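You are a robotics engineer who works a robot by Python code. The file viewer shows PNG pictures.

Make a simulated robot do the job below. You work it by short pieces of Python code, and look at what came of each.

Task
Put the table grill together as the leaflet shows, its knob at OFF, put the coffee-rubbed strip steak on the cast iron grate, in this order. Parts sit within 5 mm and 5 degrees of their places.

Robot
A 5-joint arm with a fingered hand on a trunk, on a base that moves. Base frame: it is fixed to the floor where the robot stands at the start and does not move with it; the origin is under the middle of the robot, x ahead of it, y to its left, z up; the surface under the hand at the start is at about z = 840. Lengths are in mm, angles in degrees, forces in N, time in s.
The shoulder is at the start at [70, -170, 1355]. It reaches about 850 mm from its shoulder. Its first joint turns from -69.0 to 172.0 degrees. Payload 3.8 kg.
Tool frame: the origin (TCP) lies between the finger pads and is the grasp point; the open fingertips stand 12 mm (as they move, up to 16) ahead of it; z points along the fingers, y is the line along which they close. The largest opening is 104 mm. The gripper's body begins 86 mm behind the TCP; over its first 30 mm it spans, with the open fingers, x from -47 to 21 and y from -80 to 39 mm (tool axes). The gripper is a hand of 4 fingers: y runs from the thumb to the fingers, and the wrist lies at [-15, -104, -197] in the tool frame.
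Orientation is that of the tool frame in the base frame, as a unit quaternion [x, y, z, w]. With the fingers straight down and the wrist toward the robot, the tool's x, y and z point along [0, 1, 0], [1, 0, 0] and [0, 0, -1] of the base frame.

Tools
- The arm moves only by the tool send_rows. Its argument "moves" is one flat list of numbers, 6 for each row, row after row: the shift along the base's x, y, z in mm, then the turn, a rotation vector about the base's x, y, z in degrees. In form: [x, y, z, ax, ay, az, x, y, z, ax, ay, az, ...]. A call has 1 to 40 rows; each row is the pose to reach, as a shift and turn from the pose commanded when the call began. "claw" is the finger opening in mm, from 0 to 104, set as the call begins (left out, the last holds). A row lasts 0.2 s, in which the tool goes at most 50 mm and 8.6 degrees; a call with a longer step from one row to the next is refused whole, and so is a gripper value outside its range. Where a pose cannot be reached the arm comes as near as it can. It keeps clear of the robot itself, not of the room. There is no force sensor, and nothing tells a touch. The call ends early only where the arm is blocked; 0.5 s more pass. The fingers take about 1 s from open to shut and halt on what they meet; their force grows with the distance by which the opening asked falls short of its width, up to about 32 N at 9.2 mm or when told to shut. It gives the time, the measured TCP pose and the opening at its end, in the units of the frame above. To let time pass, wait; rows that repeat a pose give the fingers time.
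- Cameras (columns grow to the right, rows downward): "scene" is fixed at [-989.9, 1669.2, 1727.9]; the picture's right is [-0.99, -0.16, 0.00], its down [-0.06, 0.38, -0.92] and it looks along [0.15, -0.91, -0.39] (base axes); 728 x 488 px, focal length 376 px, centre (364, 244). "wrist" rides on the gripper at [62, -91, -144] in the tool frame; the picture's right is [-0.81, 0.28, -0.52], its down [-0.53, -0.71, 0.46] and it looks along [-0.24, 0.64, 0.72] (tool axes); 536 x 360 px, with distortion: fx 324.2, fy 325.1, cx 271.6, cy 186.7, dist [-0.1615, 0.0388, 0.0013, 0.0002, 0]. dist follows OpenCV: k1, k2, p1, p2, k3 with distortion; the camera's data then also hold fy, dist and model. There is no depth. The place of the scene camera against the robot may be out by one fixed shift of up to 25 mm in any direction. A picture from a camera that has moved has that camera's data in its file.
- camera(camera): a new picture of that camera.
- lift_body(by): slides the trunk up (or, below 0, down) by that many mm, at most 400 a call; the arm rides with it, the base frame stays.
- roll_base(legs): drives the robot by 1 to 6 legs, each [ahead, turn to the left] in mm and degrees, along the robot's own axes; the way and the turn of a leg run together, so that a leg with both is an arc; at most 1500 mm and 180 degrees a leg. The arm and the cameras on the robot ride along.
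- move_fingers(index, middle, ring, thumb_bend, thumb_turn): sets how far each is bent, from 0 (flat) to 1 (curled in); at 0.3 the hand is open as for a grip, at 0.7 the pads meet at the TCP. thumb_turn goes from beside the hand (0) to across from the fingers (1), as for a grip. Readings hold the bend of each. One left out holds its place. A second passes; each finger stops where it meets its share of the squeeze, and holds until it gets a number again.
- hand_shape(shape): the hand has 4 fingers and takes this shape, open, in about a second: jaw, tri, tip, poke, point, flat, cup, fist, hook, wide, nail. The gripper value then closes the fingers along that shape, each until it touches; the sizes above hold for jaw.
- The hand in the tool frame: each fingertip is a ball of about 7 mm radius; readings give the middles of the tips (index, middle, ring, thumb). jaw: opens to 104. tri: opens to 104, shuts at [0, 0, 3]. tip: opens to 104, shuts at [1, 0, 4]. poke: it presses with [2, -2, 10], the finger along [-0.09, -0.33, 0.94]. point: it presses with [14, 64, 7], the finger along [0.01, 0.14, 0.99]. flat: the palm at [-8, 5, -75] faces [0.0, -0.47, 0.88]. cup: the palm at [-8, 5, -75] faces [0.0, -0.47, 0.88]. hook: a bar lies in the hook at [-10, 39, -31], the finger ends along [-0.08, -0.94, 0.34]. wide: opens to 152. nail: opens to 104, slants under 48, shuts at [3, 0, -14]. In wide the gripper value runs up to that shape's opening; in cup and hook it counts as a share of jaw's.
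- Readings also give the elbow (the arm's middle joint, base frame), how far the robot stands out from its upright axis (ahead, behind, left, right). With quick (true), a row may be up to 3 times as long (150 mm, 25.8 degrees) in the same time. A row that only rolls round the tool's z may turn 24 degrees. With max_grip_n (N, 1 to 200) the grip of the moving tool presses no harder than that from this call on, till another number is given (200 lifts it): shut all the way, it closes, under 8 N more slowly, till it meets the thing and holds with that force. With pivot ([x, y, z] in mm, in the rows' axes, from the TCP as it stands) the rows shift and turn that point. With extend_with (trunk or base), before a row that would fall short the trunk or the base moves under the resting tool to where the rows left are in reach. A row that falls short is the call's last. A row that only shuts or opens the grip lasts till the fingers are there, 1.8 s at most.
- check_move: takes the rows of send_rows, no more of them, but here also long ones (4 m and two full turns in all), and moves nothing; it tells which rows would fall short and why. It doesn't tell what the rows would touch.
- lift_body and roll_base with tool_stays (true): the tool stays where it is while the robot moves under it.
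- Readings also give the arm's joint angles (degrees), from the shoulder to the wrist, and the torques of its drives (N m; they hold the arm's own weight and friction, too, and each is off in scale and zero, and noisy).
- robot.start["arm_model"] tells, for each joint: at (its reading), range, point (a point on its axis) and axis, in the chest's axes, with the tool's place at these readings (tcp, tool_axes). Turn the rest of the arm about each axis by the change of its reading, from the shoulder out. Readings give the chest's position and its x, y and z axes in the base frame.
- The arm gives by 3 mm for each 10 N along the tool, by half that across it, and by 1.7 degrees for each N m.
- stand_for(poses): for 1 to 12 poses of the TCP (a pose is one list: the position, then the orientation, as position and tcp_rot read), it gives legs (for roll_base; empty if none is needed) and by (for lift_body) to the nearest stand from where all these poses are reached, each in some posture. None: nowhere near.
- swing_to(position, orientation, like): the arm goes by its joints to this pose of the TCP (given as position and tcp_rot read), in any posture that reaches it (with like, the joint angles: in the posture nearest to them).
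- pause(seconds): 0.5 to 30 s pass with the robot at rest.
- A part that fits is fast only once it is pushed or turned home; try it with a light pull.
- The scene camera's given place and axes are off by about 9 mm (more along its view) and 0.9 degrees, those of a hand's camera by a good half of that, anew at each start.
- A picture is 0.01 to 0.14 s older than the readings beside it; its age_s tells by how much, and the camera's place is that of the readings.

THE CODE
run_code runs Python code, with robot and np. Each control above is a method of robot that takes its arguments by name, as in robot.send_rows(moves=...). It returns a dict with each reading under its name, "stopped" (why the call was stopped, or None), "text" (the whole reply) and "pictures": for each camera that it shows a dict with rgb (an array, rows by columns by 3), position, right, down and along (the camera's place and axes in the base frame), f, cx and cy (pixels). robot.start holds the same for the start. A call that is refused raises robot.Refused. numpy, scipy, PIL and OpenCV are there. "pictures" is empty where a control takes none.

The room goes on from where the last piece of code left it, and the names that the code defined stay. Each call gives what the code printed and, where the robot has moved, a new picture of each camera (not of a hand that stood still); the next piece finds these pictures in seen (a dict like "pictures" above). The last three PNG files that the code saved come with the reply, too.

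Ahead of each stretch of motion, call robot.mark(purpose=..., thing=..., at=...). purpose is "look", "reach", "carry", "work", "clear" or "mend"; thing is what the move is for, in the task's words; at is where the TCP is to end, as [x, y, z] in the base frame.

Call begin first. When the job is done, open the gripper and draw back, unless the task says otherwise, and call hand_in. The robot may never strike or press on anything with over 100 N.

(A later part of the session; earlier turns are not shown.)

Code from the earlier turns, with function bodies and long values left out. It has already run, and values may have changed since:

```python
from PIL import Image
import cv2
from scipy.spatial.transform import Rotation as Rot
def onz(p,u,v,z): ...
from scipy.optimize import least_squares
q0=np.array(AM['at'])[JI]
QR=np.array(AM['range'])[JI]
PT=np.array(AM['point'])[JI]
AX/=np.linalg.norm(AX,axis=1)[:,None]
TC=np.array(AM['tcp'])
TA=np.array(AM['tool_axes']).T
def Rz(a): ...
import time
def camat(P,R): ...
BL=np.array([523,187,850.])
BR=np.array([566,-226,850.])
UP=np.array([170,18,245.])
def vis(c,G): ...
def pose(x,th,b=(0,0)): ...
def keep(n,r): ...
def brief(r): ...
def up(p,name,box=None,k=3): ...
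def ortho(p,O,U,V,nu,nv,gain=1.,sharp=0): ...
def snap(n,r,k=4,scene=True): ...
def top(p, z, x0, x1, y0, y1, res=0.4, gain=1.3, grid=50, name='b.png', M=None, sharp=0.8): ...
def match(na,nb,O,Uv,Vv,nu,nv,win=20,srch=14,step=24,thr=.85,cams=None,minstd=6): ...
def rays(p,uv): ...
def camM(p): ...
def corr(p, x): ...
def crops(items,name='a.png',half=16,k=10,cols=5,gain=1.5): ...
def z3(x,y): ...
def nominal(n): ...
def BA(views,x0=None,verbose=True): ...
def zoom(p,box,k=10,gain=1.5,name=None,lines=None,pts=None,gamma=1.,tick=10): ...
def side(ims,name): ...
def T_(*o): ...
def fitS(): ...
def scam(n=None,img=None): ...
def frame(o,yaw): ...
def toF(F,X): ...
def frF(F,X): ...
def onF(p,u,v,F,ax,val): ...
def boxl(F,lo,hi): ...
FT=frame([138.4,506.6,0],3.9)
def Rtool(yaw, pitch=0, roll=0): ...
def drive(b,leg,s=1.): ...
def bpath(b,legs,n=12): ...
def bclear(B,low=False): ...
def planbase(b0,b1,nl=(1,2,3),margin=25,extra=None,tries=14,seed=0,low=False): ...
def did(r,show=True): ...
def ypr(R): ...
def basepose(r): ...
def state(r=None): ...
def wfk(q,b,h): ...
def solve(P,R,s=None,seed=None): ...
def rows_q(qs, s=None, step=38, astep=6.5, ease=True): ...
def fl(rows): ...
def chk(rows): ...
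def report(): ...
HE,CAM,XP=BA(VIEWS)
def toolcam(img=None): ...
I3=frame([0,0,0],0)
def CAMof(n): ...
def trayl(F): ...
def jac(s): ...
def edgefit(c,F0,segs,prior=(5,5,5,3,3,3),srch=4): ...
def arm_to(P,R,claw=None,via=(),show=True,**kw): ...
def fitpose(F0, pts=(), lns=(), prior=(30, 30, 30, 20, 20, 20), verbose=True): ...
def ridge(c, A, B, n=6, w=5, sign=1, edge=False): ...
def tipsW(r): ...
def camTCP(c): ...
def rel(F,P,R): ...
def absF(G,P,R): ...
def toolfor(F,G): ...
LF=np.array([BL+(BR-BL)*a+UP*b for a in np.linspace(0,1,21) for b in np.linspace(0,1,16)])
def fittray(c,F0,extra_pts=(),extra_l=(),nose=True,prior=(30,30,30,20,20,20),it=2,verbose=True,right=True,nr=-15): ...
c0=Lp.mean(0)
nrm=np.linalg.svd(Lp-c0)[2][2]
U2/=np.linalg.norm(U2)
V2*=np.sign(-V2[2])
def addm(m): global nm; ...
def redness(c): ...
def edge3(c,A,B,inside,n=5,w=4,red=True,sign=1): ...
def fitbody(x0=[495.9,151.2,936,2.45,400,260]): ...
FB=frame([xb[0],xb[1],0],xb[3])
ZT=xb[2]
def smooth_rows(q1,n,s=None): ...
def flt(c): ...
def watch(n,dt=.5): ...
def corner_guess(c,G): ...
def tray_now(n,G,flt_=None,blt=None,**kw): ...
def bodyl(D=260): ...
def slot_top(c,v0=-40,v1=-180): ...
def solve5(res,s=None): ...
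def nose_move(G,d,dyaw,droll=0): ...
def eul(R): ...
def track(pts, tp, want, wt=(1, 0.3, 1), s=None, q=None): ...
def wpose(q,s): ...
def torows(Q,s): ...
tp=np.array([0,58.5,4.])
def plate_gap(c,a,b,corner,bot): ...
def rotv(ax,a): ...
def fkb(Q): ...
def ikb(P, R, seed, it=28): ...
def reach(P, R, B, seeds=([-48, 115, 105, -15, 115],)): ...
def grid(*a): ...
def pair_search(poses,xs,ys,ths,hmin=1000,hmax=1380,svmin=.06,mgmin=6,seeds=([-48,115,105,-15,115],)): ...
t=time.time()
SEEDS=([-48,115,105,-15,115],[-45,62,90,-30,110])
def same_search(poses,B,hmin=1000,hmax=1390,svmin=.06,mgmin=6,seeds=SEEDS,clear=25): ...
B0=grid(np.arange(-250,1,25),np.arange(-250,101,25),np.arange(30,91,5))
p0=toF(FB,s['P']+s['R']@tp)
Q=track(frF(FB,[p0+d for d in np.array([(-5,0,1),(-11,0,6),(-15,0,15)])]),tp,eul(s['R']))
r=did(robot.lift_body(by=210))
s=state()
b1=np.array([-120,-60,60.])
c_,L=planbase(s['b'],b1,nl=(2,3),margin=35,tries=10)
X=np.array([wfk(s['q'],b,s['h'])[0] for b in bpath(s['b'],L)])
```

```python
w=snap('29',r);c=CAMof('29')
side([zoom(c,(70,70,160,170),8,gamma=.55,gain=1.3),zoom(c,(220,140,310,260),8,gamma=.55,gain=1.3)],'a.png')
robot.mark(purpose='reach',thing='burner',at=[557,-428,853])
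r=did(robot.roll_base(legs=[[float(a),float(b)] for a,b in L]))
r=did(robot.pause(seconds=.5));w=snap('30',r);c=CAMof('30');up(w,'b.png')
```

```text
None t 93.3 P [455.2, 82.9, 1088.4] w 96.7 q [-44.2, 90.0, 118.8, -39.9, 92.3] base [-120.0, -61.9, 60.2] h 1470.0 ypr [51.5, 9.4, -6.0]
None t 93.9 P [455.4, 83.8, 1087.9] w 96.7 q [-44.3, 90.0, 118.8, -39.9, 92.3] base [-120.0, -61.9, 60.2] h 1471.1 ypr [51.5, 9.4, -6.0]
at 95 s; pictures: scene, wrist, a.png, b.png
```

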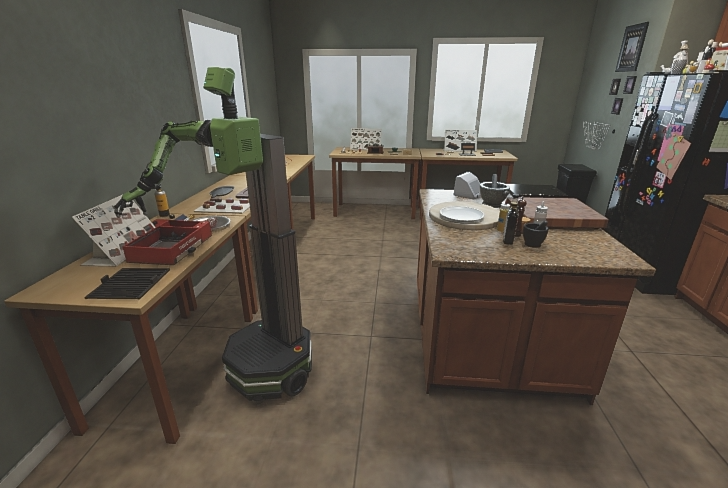

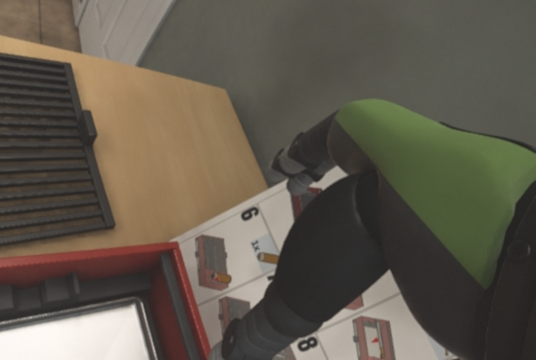

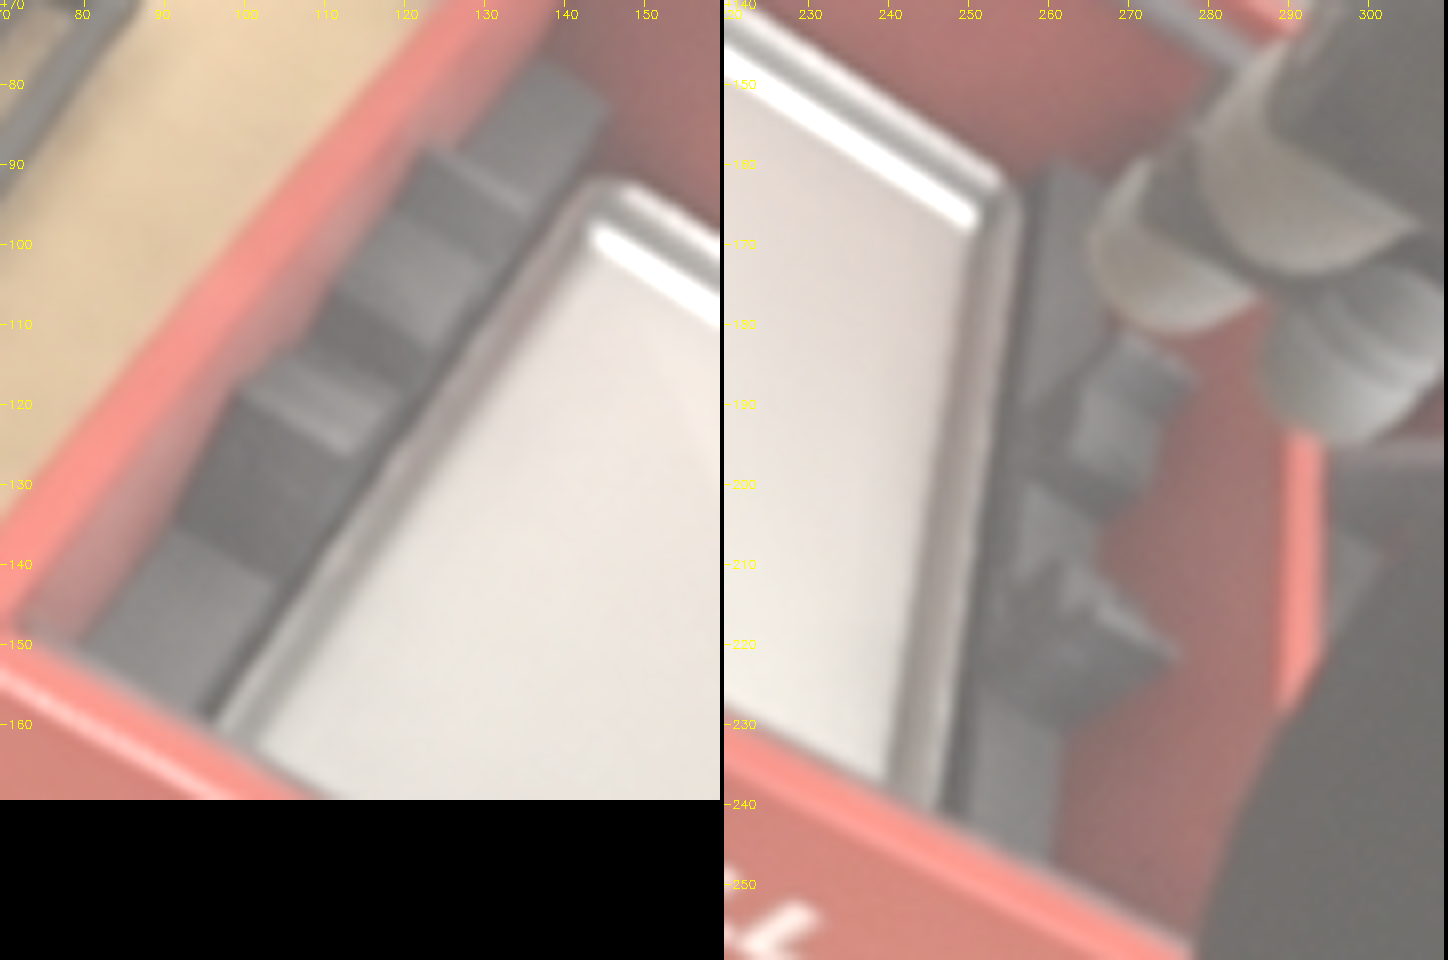

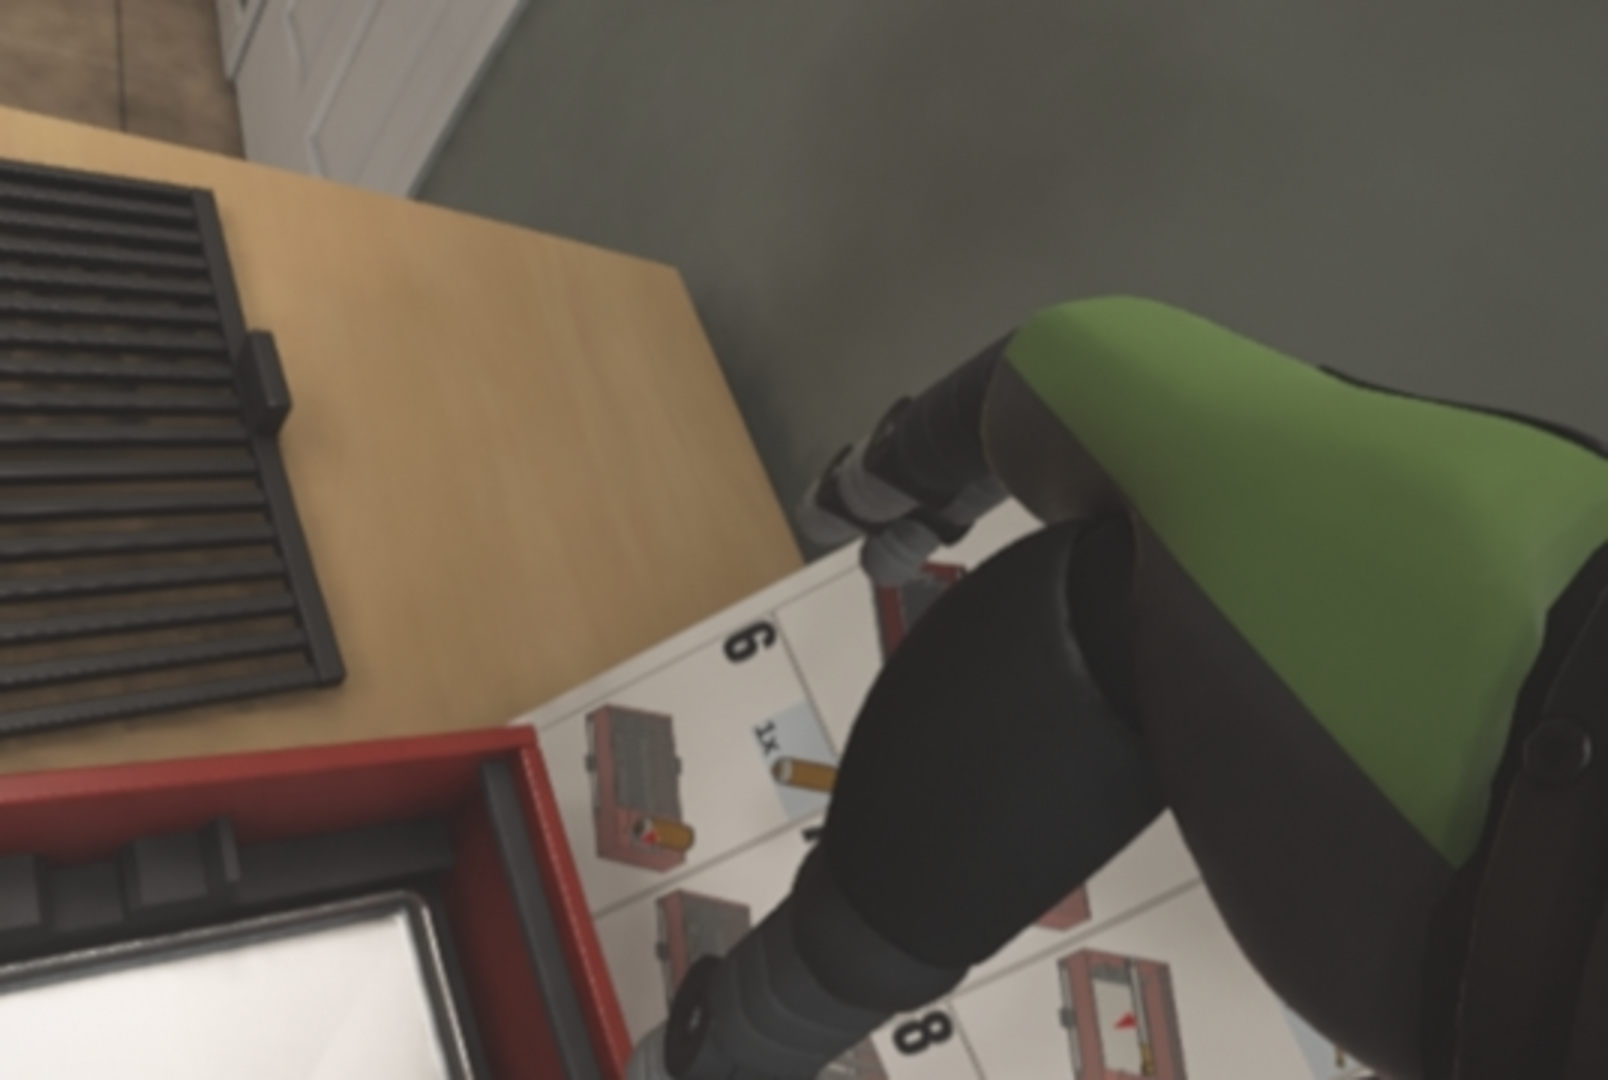

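```python
def face(c,v,u0=-200,u1=-60,z0=850,z1=940,res=.18,gain=1.6,gamma=.6,flip=False):
    a=ortho(c,frF(FB,(u0,v,z1)),FB[1][:,0]*res,np.array([0,0,-res]),int((u1-u0)/res),int((z1-z0)/res),1.,.8).astype(float)
    a=np.clip(255*(a/255)**gamma*gain,0,255).astype(np.uint8).copy()
    for u in range(u0,u1,10):
        cv2.putText(a,str(u),(int((u-u0)/res)-14,12),0,.38,(255,255,0))
        for z in range(z0+10,z1,10): cv2.drawMarker(a,(int((u-u0)/res),int((z1-z)/res)),(0,255,255),cv2.MARKER_CROSS,5,1)
    for z in range(z0+10,z1,10): cv2.putText(a,str(z),(2,int((z1-z)/res)+4),0,.38,(255,255,0))
    return a
A=np.hstack([face(CAM['30'],-26.5),face(CAM['2'],-26.5)]);B=np.hstack([face(CAM['29'],-267.5),face(CAM['28'],-267.5)])
Image.fromarray(np.vstack([A,B])).save('a.png')
side([top(CAM[n],890,-200,-60,-60,10,.15,gain=2.4,grid=10,name=None,M=FB) for n in ('30','2','29')],'b.png')
side([top(CAM[n],890,-200,-60,-300,-230,.15,gain=2.4,grid=10,name=None,M=FB) for n in ('0','1','29')],'c.png')
```

```text
at 95 s; pictures: a.png, b.png, c.png
```

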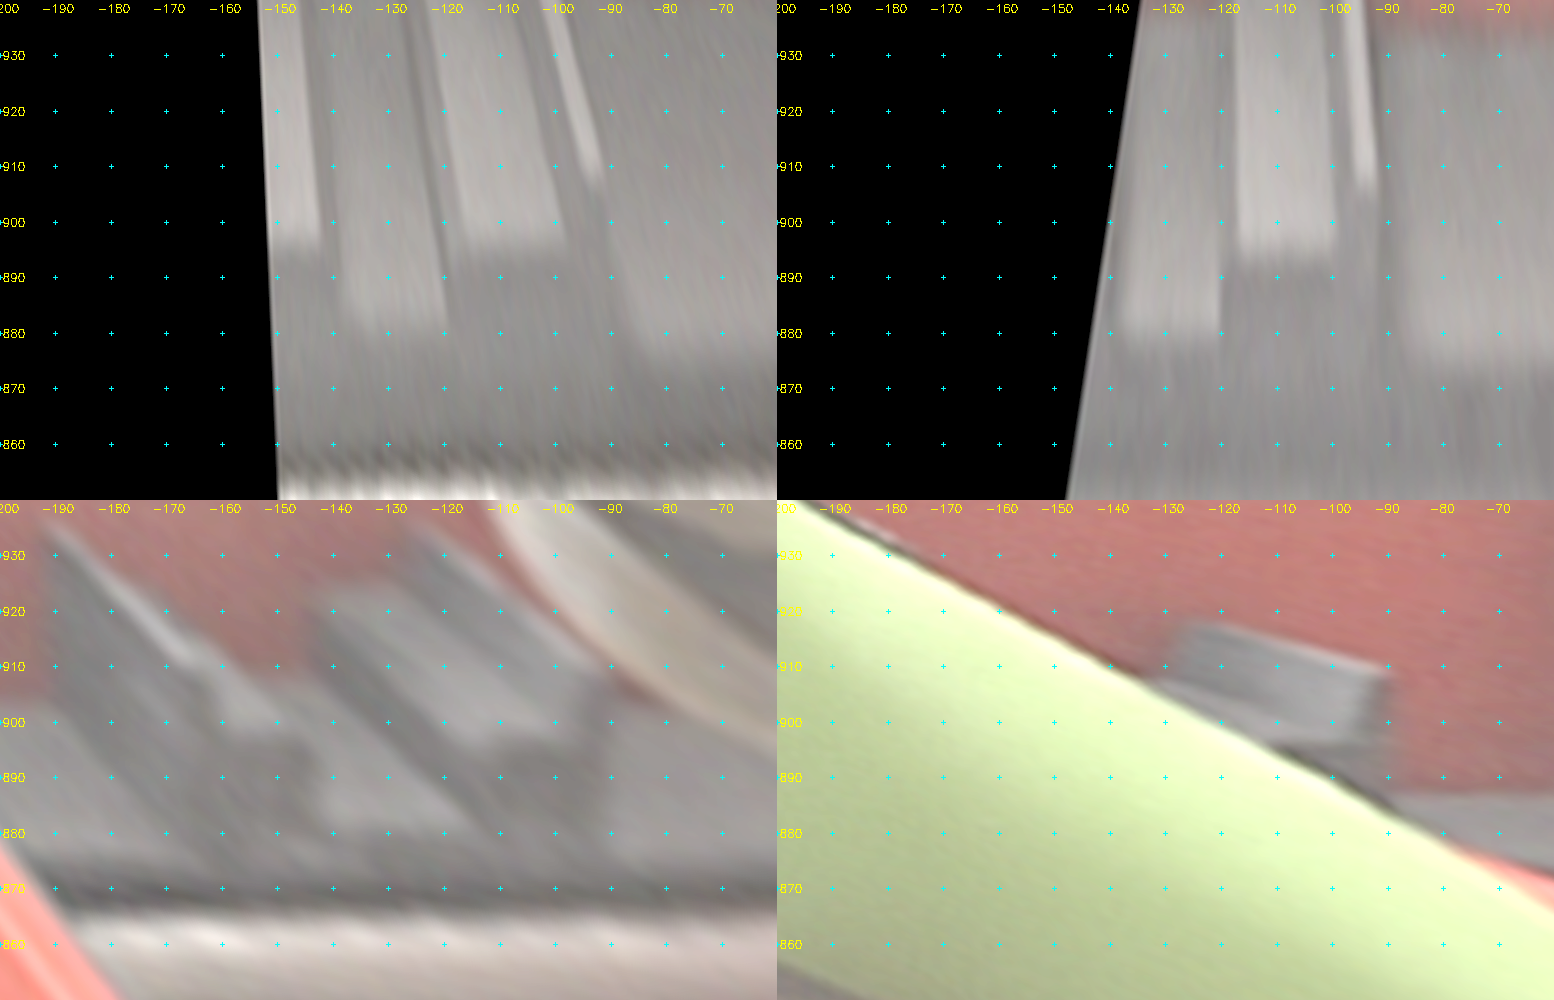

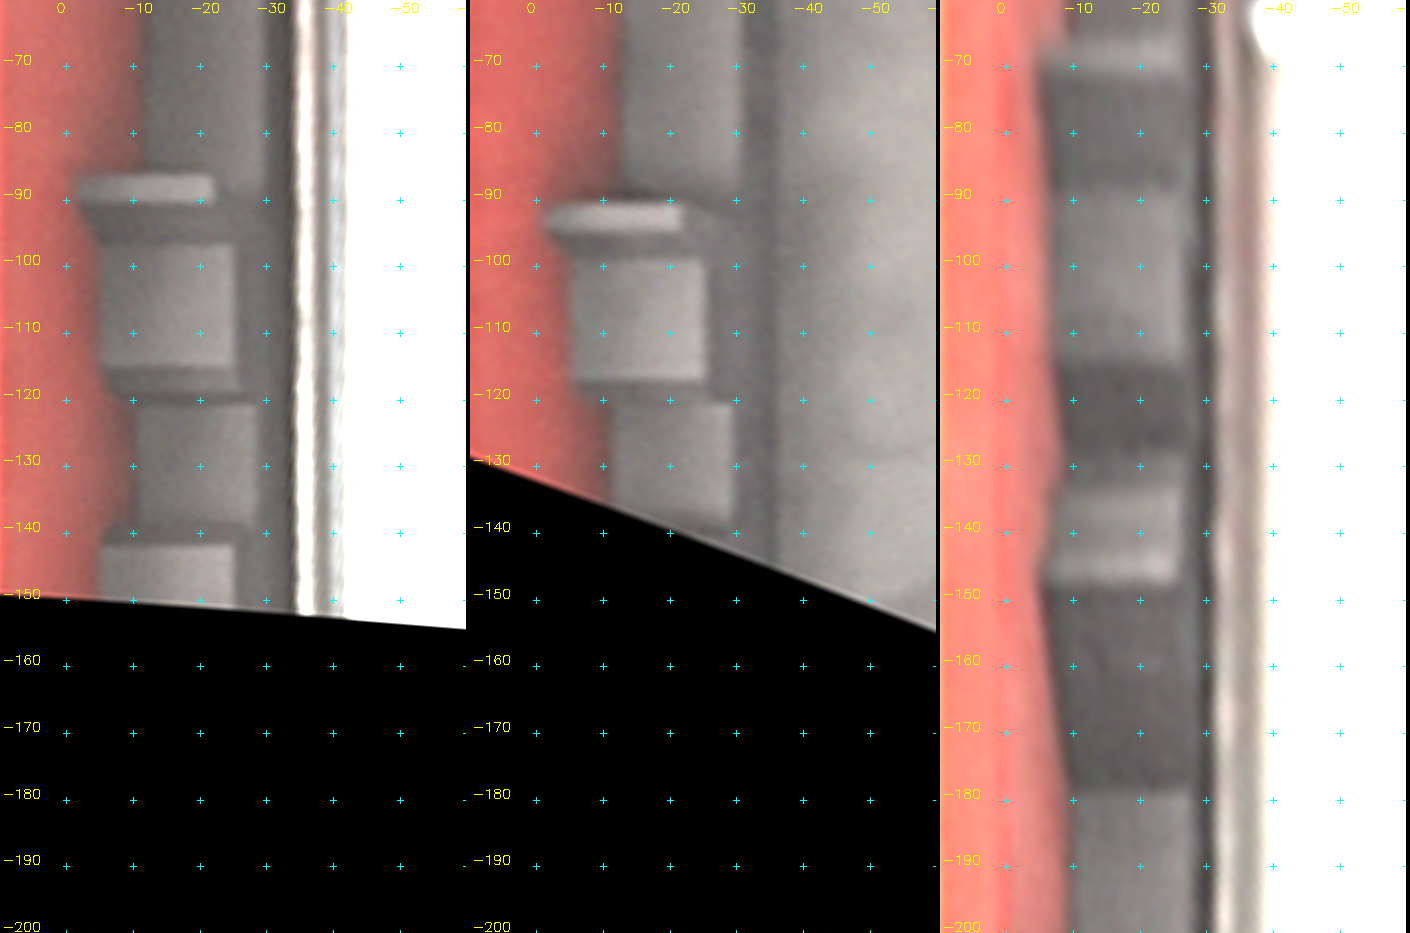

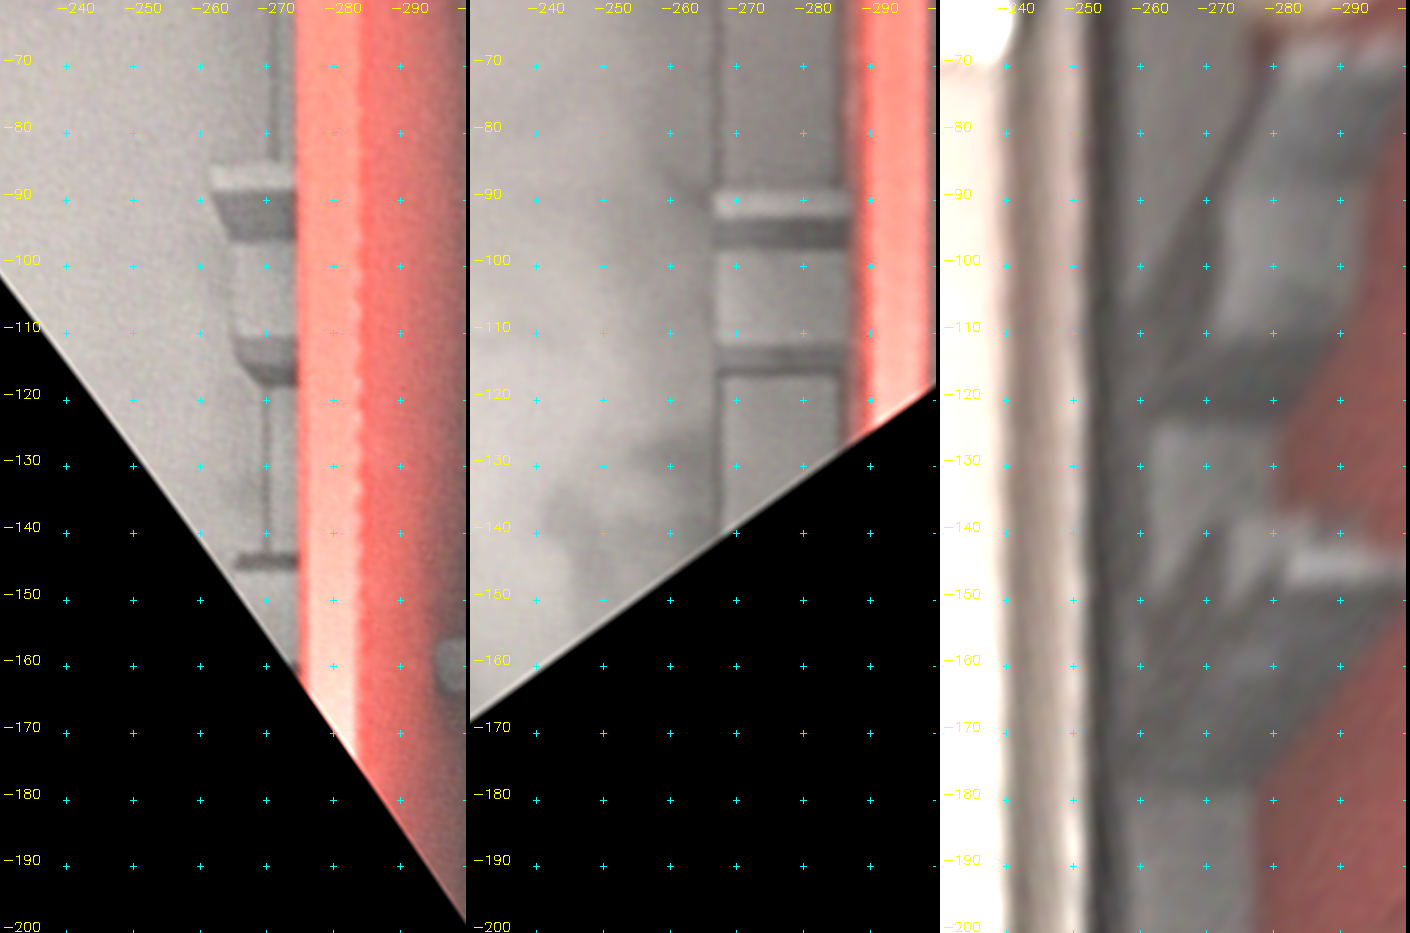

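```python
tc=toolcam()
for n,pts in dict(o40=[(267,178.5),(291,148)],o24=[(263.5,187),(289,155)],o104=[(279,160),(296,145)]).items():
    print(n,[onF(tc,u,v,I3,0,16) for u,v in pts])
side([zoom(CAM[n],(240,95,360,240),4,gamma=.6,gain=1.3) for n in('6','26','29')],'a.png')
s=state()
Pb=np.array([557,-428,853.]);Rb=Rtool(3.5,4,2)
x,e=solve(Pb,Rb,seed=np.r_[-42,59,26,26,101,1355]);print(x,e)
HP=np.array([(x_,y_,z_) for x_ in(-35,20) for y_,z_ in((74,-20),(66,8),(-66,8),(45,-70),(-50,-60),(-80,-110),(20,-120),(-140,-200),(-70,-200))]+[(75,-91,-144)])
def hand_cloud(P,R): return HP@R.T+P
rows,qq=rows_q([x[:5]],s)
for q in qq[::2]:
    P,R=wpose(q,s);H=hand_cloud(P,R);print(P,eul(R),round(np.linalg.norm(H[:,None]-LF,axis=2).min()),H[:,2].min().round())
```

```text
o40 [array([16. , 38.4, -8.3]), array([ 16. ,  49.1, -29.4])]
o24 [array([16. , 31.3, -8.2]), array([ 16. ,  42.2, -30.3])]
o104 [array([ 16. ,  48.5, -16.8]), array([ 16. ,  46.6, -35.4])]
[ -37.8   56.1   19.7   30.2   97.9 1373.8] 2.409147602416874e-13
[ 475.1   74.6 1080.3] [49.5  9.6 -5.6] 125 1060.0
[ 515.5   49.4 1064.6] [45.2 10.  -4.8] 84 1044.0
[ 558.3   10.6 1046.7] [40.1 10.2 -3.7] 41 1026.0
[ 598.9  -46.6 1026.5] [34.1 10.1 -2.5] 9 1006.0
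[ 627.8 -120.5 1005.5] [27.5  9.6 -1.2] 9 986.0
[ 637.5 -201.8  986.4] [21.   8.7 -0. ] 18 969.0
[ 628.6 -278.   971.2] [15.2  7.5  0.9] 32 954.0
[ 608.2 -340.8  960.7] [10.5  6.2  1.5] 94 945.0
[ 583.5 -389.2  954.2] [6.7 5.1 1.8] 143 939.0
[ 557.  -428.   950.3] [3.5 4.  2. ] 184 936.0
at 95 s; pictures: a.png
```

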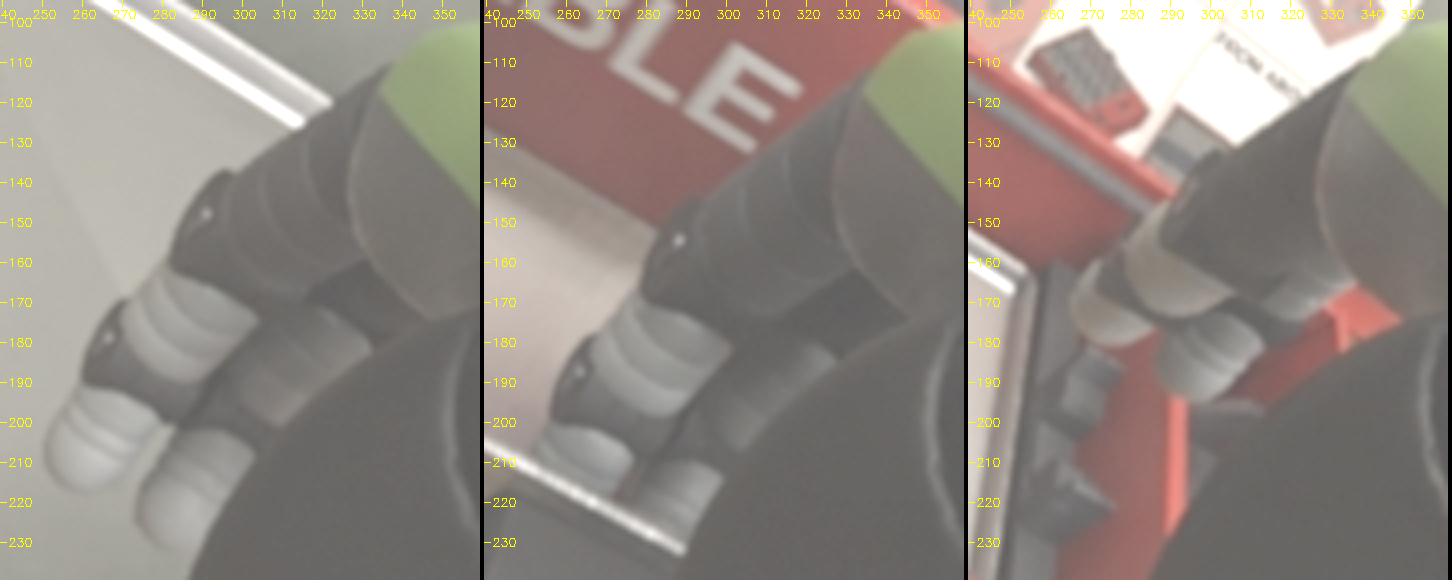

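```python
from scipy.interpolate import CubicSpline
def spline_rows(Qv,s=None,step=40,astep=6.5,jstep=11,ease=.5):
    s=s or state();Q=np.vstack([s['q']]+list(Qv));t=np.r_[0,np.cumsum(np.linalg.norm(np.diff(Q,axis=0),axis=1)**.7+1e-6)]
    cs=CubicSpline(t,Q,bc_type='natural') if len(Q)>2 else (lambda u:Q[0]+np.outer(u/t[-1],Q[1]-Q[0]))
    fine=np.clip(cs(np.linspace(0,t[-1],200)),QR[:,0],QR[:,1]);p,m,_,_=fkb(fine)
    d=np.maximum.reduce([np.linalg.norm(np.diff(p,axis=0),axis=1)/step,np.degrees(Rot.from_matrix(m[1:]@m[:-1].transpose(0,2,1)).magnitude())/astep,np.abs(np.diff(fine,axis=0)).max(1)/jstep])
    d=np.r_[0,np.cumsum(d+1e-9)];n=max(2,int(np.ceil(d[-1]+2*ease*2)))
    wv=np.ones(n)
    if n>=5: wv[0]=wv[-1]=1-ease*1.2;wv[1]=wv[-2]=1-ease*.5
    tt=np.cumsum(wv)/wv.sum()*d[-1];qq=np.array([np.interp(tt,d,fine[:,j]) for j in range(5)]).T
    return torows(qq,s),qq
def via(X,want,qseed,s=None,wt=(1,1,1)): return track([np.array(X,float)],np.zeros(3),np.array(want,float),wt,s,np.array(qseed,float))[0]
BODYP=frF(FB,[(u,v,ZT) for u in np.linspace(-260,0,14) for v in np.linspace(-398,0,21)])
CANP=np.array([(785+33*np.cos(a),-562+33*np.sin(a),z) for a in np.arange(0,6.28,.8) for z in np.arange(850,1031,20)])
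def report_path(qq,s,obj=None,every=2):
    for i,q in enumerate(qq):
        if i%every and i<len(qq)-1: continue
        P,R=wpose(q,s);H=hand_cloud(P,R)
        if obj is not None: H=np.vstack([H,obj@R.T+P])
        dd=lambda A:int(np.linalg.norm(H[:,None]-A,axis=2).min())
        print(i,q,P,eul(R),'leaf',dd(LF),'body',dd(BODYP),'can',dd(CANP),'zmin',int(H[:,2].min()))
x,e=solve(Pb,Rtool(3.5,5,3),seed=x);print(x)
v1=via((430,-90,1085),(25,8,0),[-40,70,115,-55,92]);v2=via((455,-290,1040),(10,7,2),[-35,55,80,-25,95])
rows,qq=spline_rows([v1,v2,x[:5]]);report_path(qq,s);chk(rows)
```

```text
[ -35.4   55.5   16.2   33.1   96.7 1372.9]
0 [-45.7  90.9 120.3 -43.3  94.7] [ 450.6   76.8 1085.8] [49.3  8.6 -6.5] leaf 147 body 127 can 635 zmin 1065
2 [-51.8  94.7 127.  -58.6 105.2] [ 429.9   42.9 1081.1] [39.3  6.7 -9.3] leaf 162 body 123 can 627 zmin 1062
4 [-58.4  97.4 132.8 -75.2 116.3] [ 415.6   -1.3 1083.5] [ 28.1   8.2 -13.3] leaf 182 body 123 can 605 zmin 1061
6 [-63.1  96.4 134.3 -87.6 124. ] [ 419.2  -50.7 1086.7] [ 17.6  12.4 -16.9] leaf 189 body 120 can 550 zmin 1059
8 [-65.5  91.4 130.9 -94.5 127.3] [ 435.6 -109.3 1082.7] [  7.7  17.4 -20.5] leaf 178 body 110 can 485 zmin 1049
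10 [-66.   83.7 123.8 -97.  127.4] [ 451.5 -180.3 1069.9] [ -2.   21.6 -24.4] leaf 164 body 93 can 414 zmin 1031
12 [-65.5  75.7 115.2 -96.1 125.9] [ 456.2 -254.4 1051. ] [-10.3  24.  -28.3] leaf 159 body 70 can 355 zmin 1009
14 [-64.2  68.  105.  -91.8 123.6] [ 452.4 -326.9 1026.3] [-17.4  24.7 -31.5] leaf 185 body 64 can 314 zmin 983
16 [-61.6  61.1  92.3 -82.  120.3] [ 447.5 -395.4  992.3] [-23.   22.7 -32.9] leaf 223 body 92 can 278 zmin 950
18 [-57.1  55.7  75.5 -63.2 115.6] [ 454.5 -451.8  948.4] [-25.5  17.1 -30.6] leaf 220 body 70 can 246 zmin 912
20 [-52.3  53.6  60.5 -42.1 111.1] [ 476.6 -473.7  918.4] [-23.3  10.9 -25.1] leaf 216 body 85 can 217 zmin 890
22 [-47.5  53.2  47.2 -21.  106.9] [ 504.7 -473.7  906.5] [-17.9   6.3 -17.8] leaf 222 body 108 can 192 zmin 885
24 [-42.8  53.8  34.8   0.1 102.9] [ 531.4 -460.8  912. ] [-10.4   3.8  -9.7] leaf 227 body 135 can 166 zmin 896
26 [-38.1  54.8  22.9  21.1  98.9] [ 550.9 -440.8  933.3] [-1.6  3.8 -1.5] leaf 202 body 169 can 152 zmin 920
28 [-35.4  55.5  16.2  33.1  96.7] [ 557.  -428.   951.2] [3.5 5.  3. ] leaf 184 body 163 can 152 zmin 935
every row is in reach
at 97 s; pictures: scene, wrist
```

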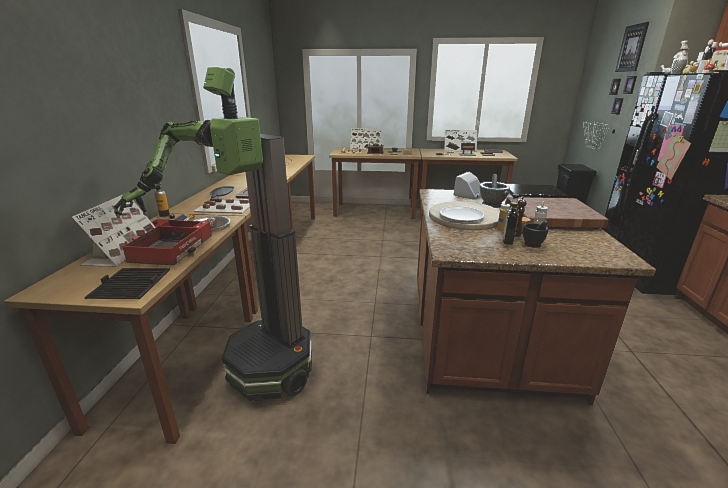

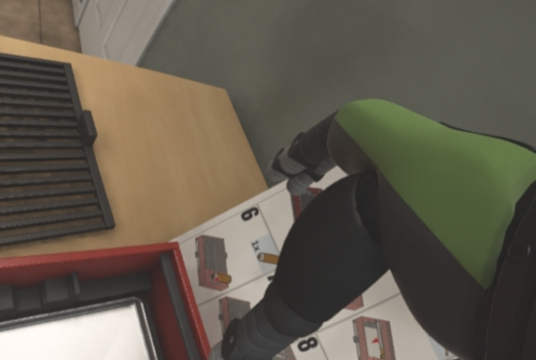

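```python
def zmap(R,xs,ys,s=None,h=None,seeds=SEEDS):
    s=s or state();h=h or s['h'];g=grid(xs,ys);Q,hh,mg,sv=reach(np.c_[g,np.zeros(len(g))],R,np.tile(s['b'],(len(g),1)),seeds)
    z=(h-hh).reshape(len(xs),len(ys));mg=mg.reshape(z.shape);print('     '+' '.join('%5d'%y for y in ys))
    for i,x_ in enumerate(xs): print('%4d '%x_+' '.join('%5d'%z[i,j] if mg[i,j]>1 else '    .' for j in range(len(ys))))
zmap(Rtool(3,3,0),np.arange(620,250,-40),np.arange(100,-520,-50))
zmap(Rtool(10,5,0),np.arange(620,250,-40),np.arange(100,-520,-50))
```

```text
100    50     0   -50  -100  -150  -200  -250  -300  -350  -400  -450  -500
 620     .     .     .     .     .     .  1006   995   989   995  1018  1067     .
 580   933     .     .     .     .     .   977   953   938   940   960  1001  1080
 540   959   909     .     .     .   980   928   876   868   880   906   947  1014
 500   992   943     .     .     .     .     .   776   799   828   862   906     .
 460  1031   980   950   940     .     .     .     .     .     .     .     .     .
 420  1076  1019   990   986     .     .     .     .     .     .     .     .     .
 380  1137  1064  1031  1031     .     .     .     .     .     .     .     .     .
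 340     .     .  1075  1072     .     .     .     .     .     .     .     .     .
 300     .     .     .     .     .     .     .     .     .     .     .     .     .
 260     .     .     .     .     .     .     .     .     .     .     .     .     .
       100    50     0   -50  -100  -150  -200  -250  -300  -350  -400  -450  -500
 620     .     .     .     .  1030  1015   995   979   975   988  1021  1088     .
 580     .     .     .     .  1013   984   946   921   917   931   962  1015     .
 540   942     .     .     .   995   904   835   840   854   878   912   963     .
 500   980   941   920  1020     .     .   768   784   808   837   875   926     .
 460  1020   982   966   992     .     .     .     .     .     .     .     .     .
 420  1064  1023  1010     .     .     .     .     .     .     .     .     .     .
 380  1118  1066  1051     .     .     .     .     .     .     .     .     .     .
 340     .     .     .     .     .     .     .     .     .     .     .     .     .
 300     .     .     .     .     .     .     .     .     .     .     .     .     .
 260     .     .     .     .     .     .     .     .     .     .     .     .     .
at 97 s; pictures: none, as the robot has not moved
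```

```python
def sdbox(X,F,lo,hi):
    Y=(X-F[0])@F[1];c=(np.array(lo)+hi)/2;h=(np.array(hi)-lo)/2;d=np.abs(Y-c)-h
    return np.linalg.norm(np.maximum(d,0),axis=-1)+np.minimum(d.max(-1),0)
def sdcyl(X,c,r,z0,z1):
    d=np.stack([np.linalg.norm(X[...,:2]-c,axis=-1)-r,np.abs(X[...,2]-(z0+z1)/2)-(z1-z0)/2],-1)
    return np.linalg.norm(np.maximum(d,0),axis=-1)+np.minimum(d.max(-1),0)
nL=-nrm*np.sign(nrm[0]);FL=(c0,np.array([U2,-V2,np.cross(U2,-V2)]).T);print(toF(FL,[BL,BR,BL+UP,BR+UP]),toF(FL,onz(CAM['3'],200.7,299.7,842)))
OBS=dict(table=lambda X:sdbox(X,FT,(0,-3000,700),(625,0,868)),body=lambda X:sdbox(X,FB,(-262,-398,840),(0,0,ZT)),
 leaf=lambda X:sdbox(X,FL,(-186,-100,-120),(245,212,2)),can=lambda X:sdcyl(X,np.array([785,-562.]),36,840,1030),wall=lambda X:sdbox(X,FT,(640,-3000,0),(1500,3000,3000)))
def arm_pts(Q,b,h,obj=None,hand=None):
    p,m,pts,axs=fkb(Q);Hn=HP if hand is None else hand
    if obj is not None: Hn=np.vstack([Hn,obj])
    H=np.einsum('nij,kj->nki',m,Hn)+p[:,None]
    el=pts[:,2];wr=pts[:,3];A=np.stack([el,(el+wr)/2,wr,el*.25+wr*.75],1)
    Rb=Rz(b[2]);o=np.array([b[0],b[1],h]);return H@Rb.T+o,A@Rb.T+o,p@Rb.T+o,Rb@m,H
def clear_all(Q,b,h,obj=None,hand=None,skip=()):
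    H,A,p,m,Hl=arm_pts(Q,b,h,obj,hand);d={k:np.minimum(f(H).min(1),f(A).min(1)-55) for k,f in OBS.items() if k not in skip}
    d['chest']=np.minimum(sdbox(Hl,I3,(-220,-130,-1400),(110,130,330)).min(1),999)
    return d,p,m
def plan_path(qa,qb,s=None,h=None,obj=None,hand=None,marg=35,wt=.25,n=12,init=None,skip=(),upv=None,b=None):
    s=s or state();h=s['h'] if h is None else h;b=s['b'] if b is None else b;qa=np.array(qa,float);qb=np.array(qb,float)
    T=np.linspace(0,1,n+1)[:,None];Q0=qa+(qb-qa)*T if init is None else init
    d0,_,m0=clear_all(np.array([qa,qb]),b,h,obj,hand,skip);keys=list(d0)
    tt=np.linspace(0,1,2*n+1);mg={k:np.minimum(marg,np.minimum(d0[k][0]+tt*200,d0[k][1]+(1-tt)*200)) for k in keys}
    zt=[m0[0].T@[0,0,1],m0[1].T@[0,0,1]];zz=zt[0]+(zt[1]-zt[0])*tt[:,None]
    def full(x):
        Q=np.vstack([qa,x.reshape(-1,5),qb]);F=np.empty((2*n+1,5));F[::2]=Q;F[1::2]=(Q[1:]+Q[:-1])/2;return Q,F
    def f(x):
        Q,F=full(x);d,p,m=clear_all(F,b,h,obj,hand,skip);pk=p[::2]
        tilt=np.degrees(m[:,2,:]-zz)
        return np.r_[np.diff(Q,axis=0).ravel()*.5,np.diff(Q,2,axis=0).ravel()*1.,np.diff(pk,axis=0).ravel()*.12,np.diff(pk,2,axis=0).ravel()*.25,tilt.ravel()*wt*.5,np.concatenate([np.maximum(0,mg[k]-d[k]) for k in keys])*1.5]
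    lo=np.tile(QR[:,0]+2,n-1);hi=np.tile(QR[:,1]-2,n-1)
    r=least_squares(f,np.clip(Q0[1:-1].ravel(),lo+.01,hi-.01),bounds=(lo,hi),max_nfev=60);Q,F=full(r.x);return Q,r.cost
def show_path(qq,s=None,h=None,obj=None,hand=None,every=2,b=None):
    s=s or state();d,p,m=clear_all(np.array(qq),s['b'] if b is None else b,s['h'] if h is None else h,obj,hand)
    for i in list(range(0,len(qq)-1,every))+[len(qq)-1]: print(i,qq[i],p[i],eul(m[i]),{k:int(v[i]) for k,v in d.items() if v[i]<150})
s=state();xb_,e=solve(Pb,Rtool(3.5,3,0),seed=np.r_[-42,59,26,26,101,1355]);print(xb_)
t=time.time();Q,cst=plan_path(s['q'],xb_[:5],wt=.1,marg=45);print(cst,time.time()-t);show_path(Q,every=1)
```

```text
[[-183.9  -86.8    3. ]
 [ 231.2  -89.5    7.7]
 [-182.   210.9  -22.9]
 [ 233.2  208.1  -18.1]] [-179.1  -91.2   -5.4]
[ -40.4   56.8   24.2   25.7   98.7 1376.7]
459.8750576695036 2.143599033355713
0 [-44.3  90.  118.8 -39.9  92.3] [ 453.8   81.8 1089. ] [51.5  9.4 -6.2] {'body': 129, 'leaf': 131}
1 [-47.9  90.  110.8 -28.8  93.4] [ 468.    56.  1057.9] [52.5  5.5 -3.6] {'body': 103, 'leaf': 103}
2 [-51.3  89.8 102.8 -17.5  94.7] [ 480.2   25.4 1032.7] [53.4  1.9 -0.7] {'body': 83, 'leaf': 81}
3 [-54.5  89.3  94.8  -6.3  95.9] [ 490.2   -9.8 1013.8] [53.9 -1.5  2.5] {'table': 134, 'body': 67, 'leaf': 64}
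4 [-57.3  88.4  86.9   4.4  97.1] [ 498.   -49.4 1001. ] [53.9 -4.7  5.8] {'table': 116, 'body': 54, 'leaf': 53}
5 [-59.7  86.7  79.2  14.4  98.3] [503.5 -93.  993.3] [53.  -7.4  9. ] {'table': 103, 'body': 47, 'leaf': 47}
6 [-61.4  84.   71.8  22.9  99.3] [ 507.  -140.1  989.3] [50.7 -9.5 11.6] {'table': 95, 'body': 45, 'leaf': 45}
7 [-61.9  79.9  64.7  29.3 100.1] [ 508.9 -190.2  985.4] [ 46.3 -10.4  13.1] {'table': 89, 'body': 44, 'leaf': 45}
8 [-60.8  74.6  57.8  32.8 100.3] [ 511.3 -241.9  979. ] [ 39.9 -10.1  12.9] {'table': 84, 'body': 46, 'leaf': 44}
9 [-57.7  69.2  50.3  33.5 100.2] [ 520.2 -292.3  971. ] [31.7 -8.  10.7] {'table': 79, 'body': 56, 'leaf': 62}
10 [-53.   64.2  42.3  32.2  99.8] [ 532.8 -340.1  962.4] [22.7 -4.8  7.4] {'table': 76, 'body': 89, 'leaf': 74}
11 [-47.2  60.1  33.6  29.5  99.3] [ 545.5 -385.9  954.3] [13.2 -1.   3.7] {'table': 74, 'body': 132, 'leaf': 119}
12 [-40.4  56.8  24.2  25.7  98.7] [ 555.4 -430.   948.5] [ 3.5  3.1 -0.1] {'table': 68, 'can': 149}
at 97 s; pictures: none, as the robot has not moved
```

```python
def run_path(Q,claw=None,s=None,**kw):
    s=s or state();rows,qq=spline_rows(Q[1:],s,**kw);assert len(rows)<=40,len(rows)
    t=robot.check_move(moves=fl(rows))['text'].split('\n')[0]
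    if not t.startswith('every row'): print('CHECK:',t);raise RuntimeError(t)
    a=dict(moves=fl(rows))
    if claw is not None:a['claw']=claw
    r=did(robot.send_rows(**a));print(len(rows),'rows; joint miss',state(r)['q']-Q[-1]);return r
r=run_path(Q,claw=34)
w=snap('31',r);c=CAMof('31');up(w,'a.png');top(c,850,440,820,-640,-220,.4,name='b.png');
```

```text
None t 103.0 P [556.3, -428.9, 947.9] w 35.6 q [-40.2, 56.7, 24.1, 25.7, 98.6] base [-119.8, -61.6, 60.2] h 1471.6 ypr [3.3, 3.2, -0.0]
18 rows; joint miss [ 0.2 -0.1 -0.1  0.  -0.1]
at 103 s; pictures: scene, wrist, a.png, b.png
```

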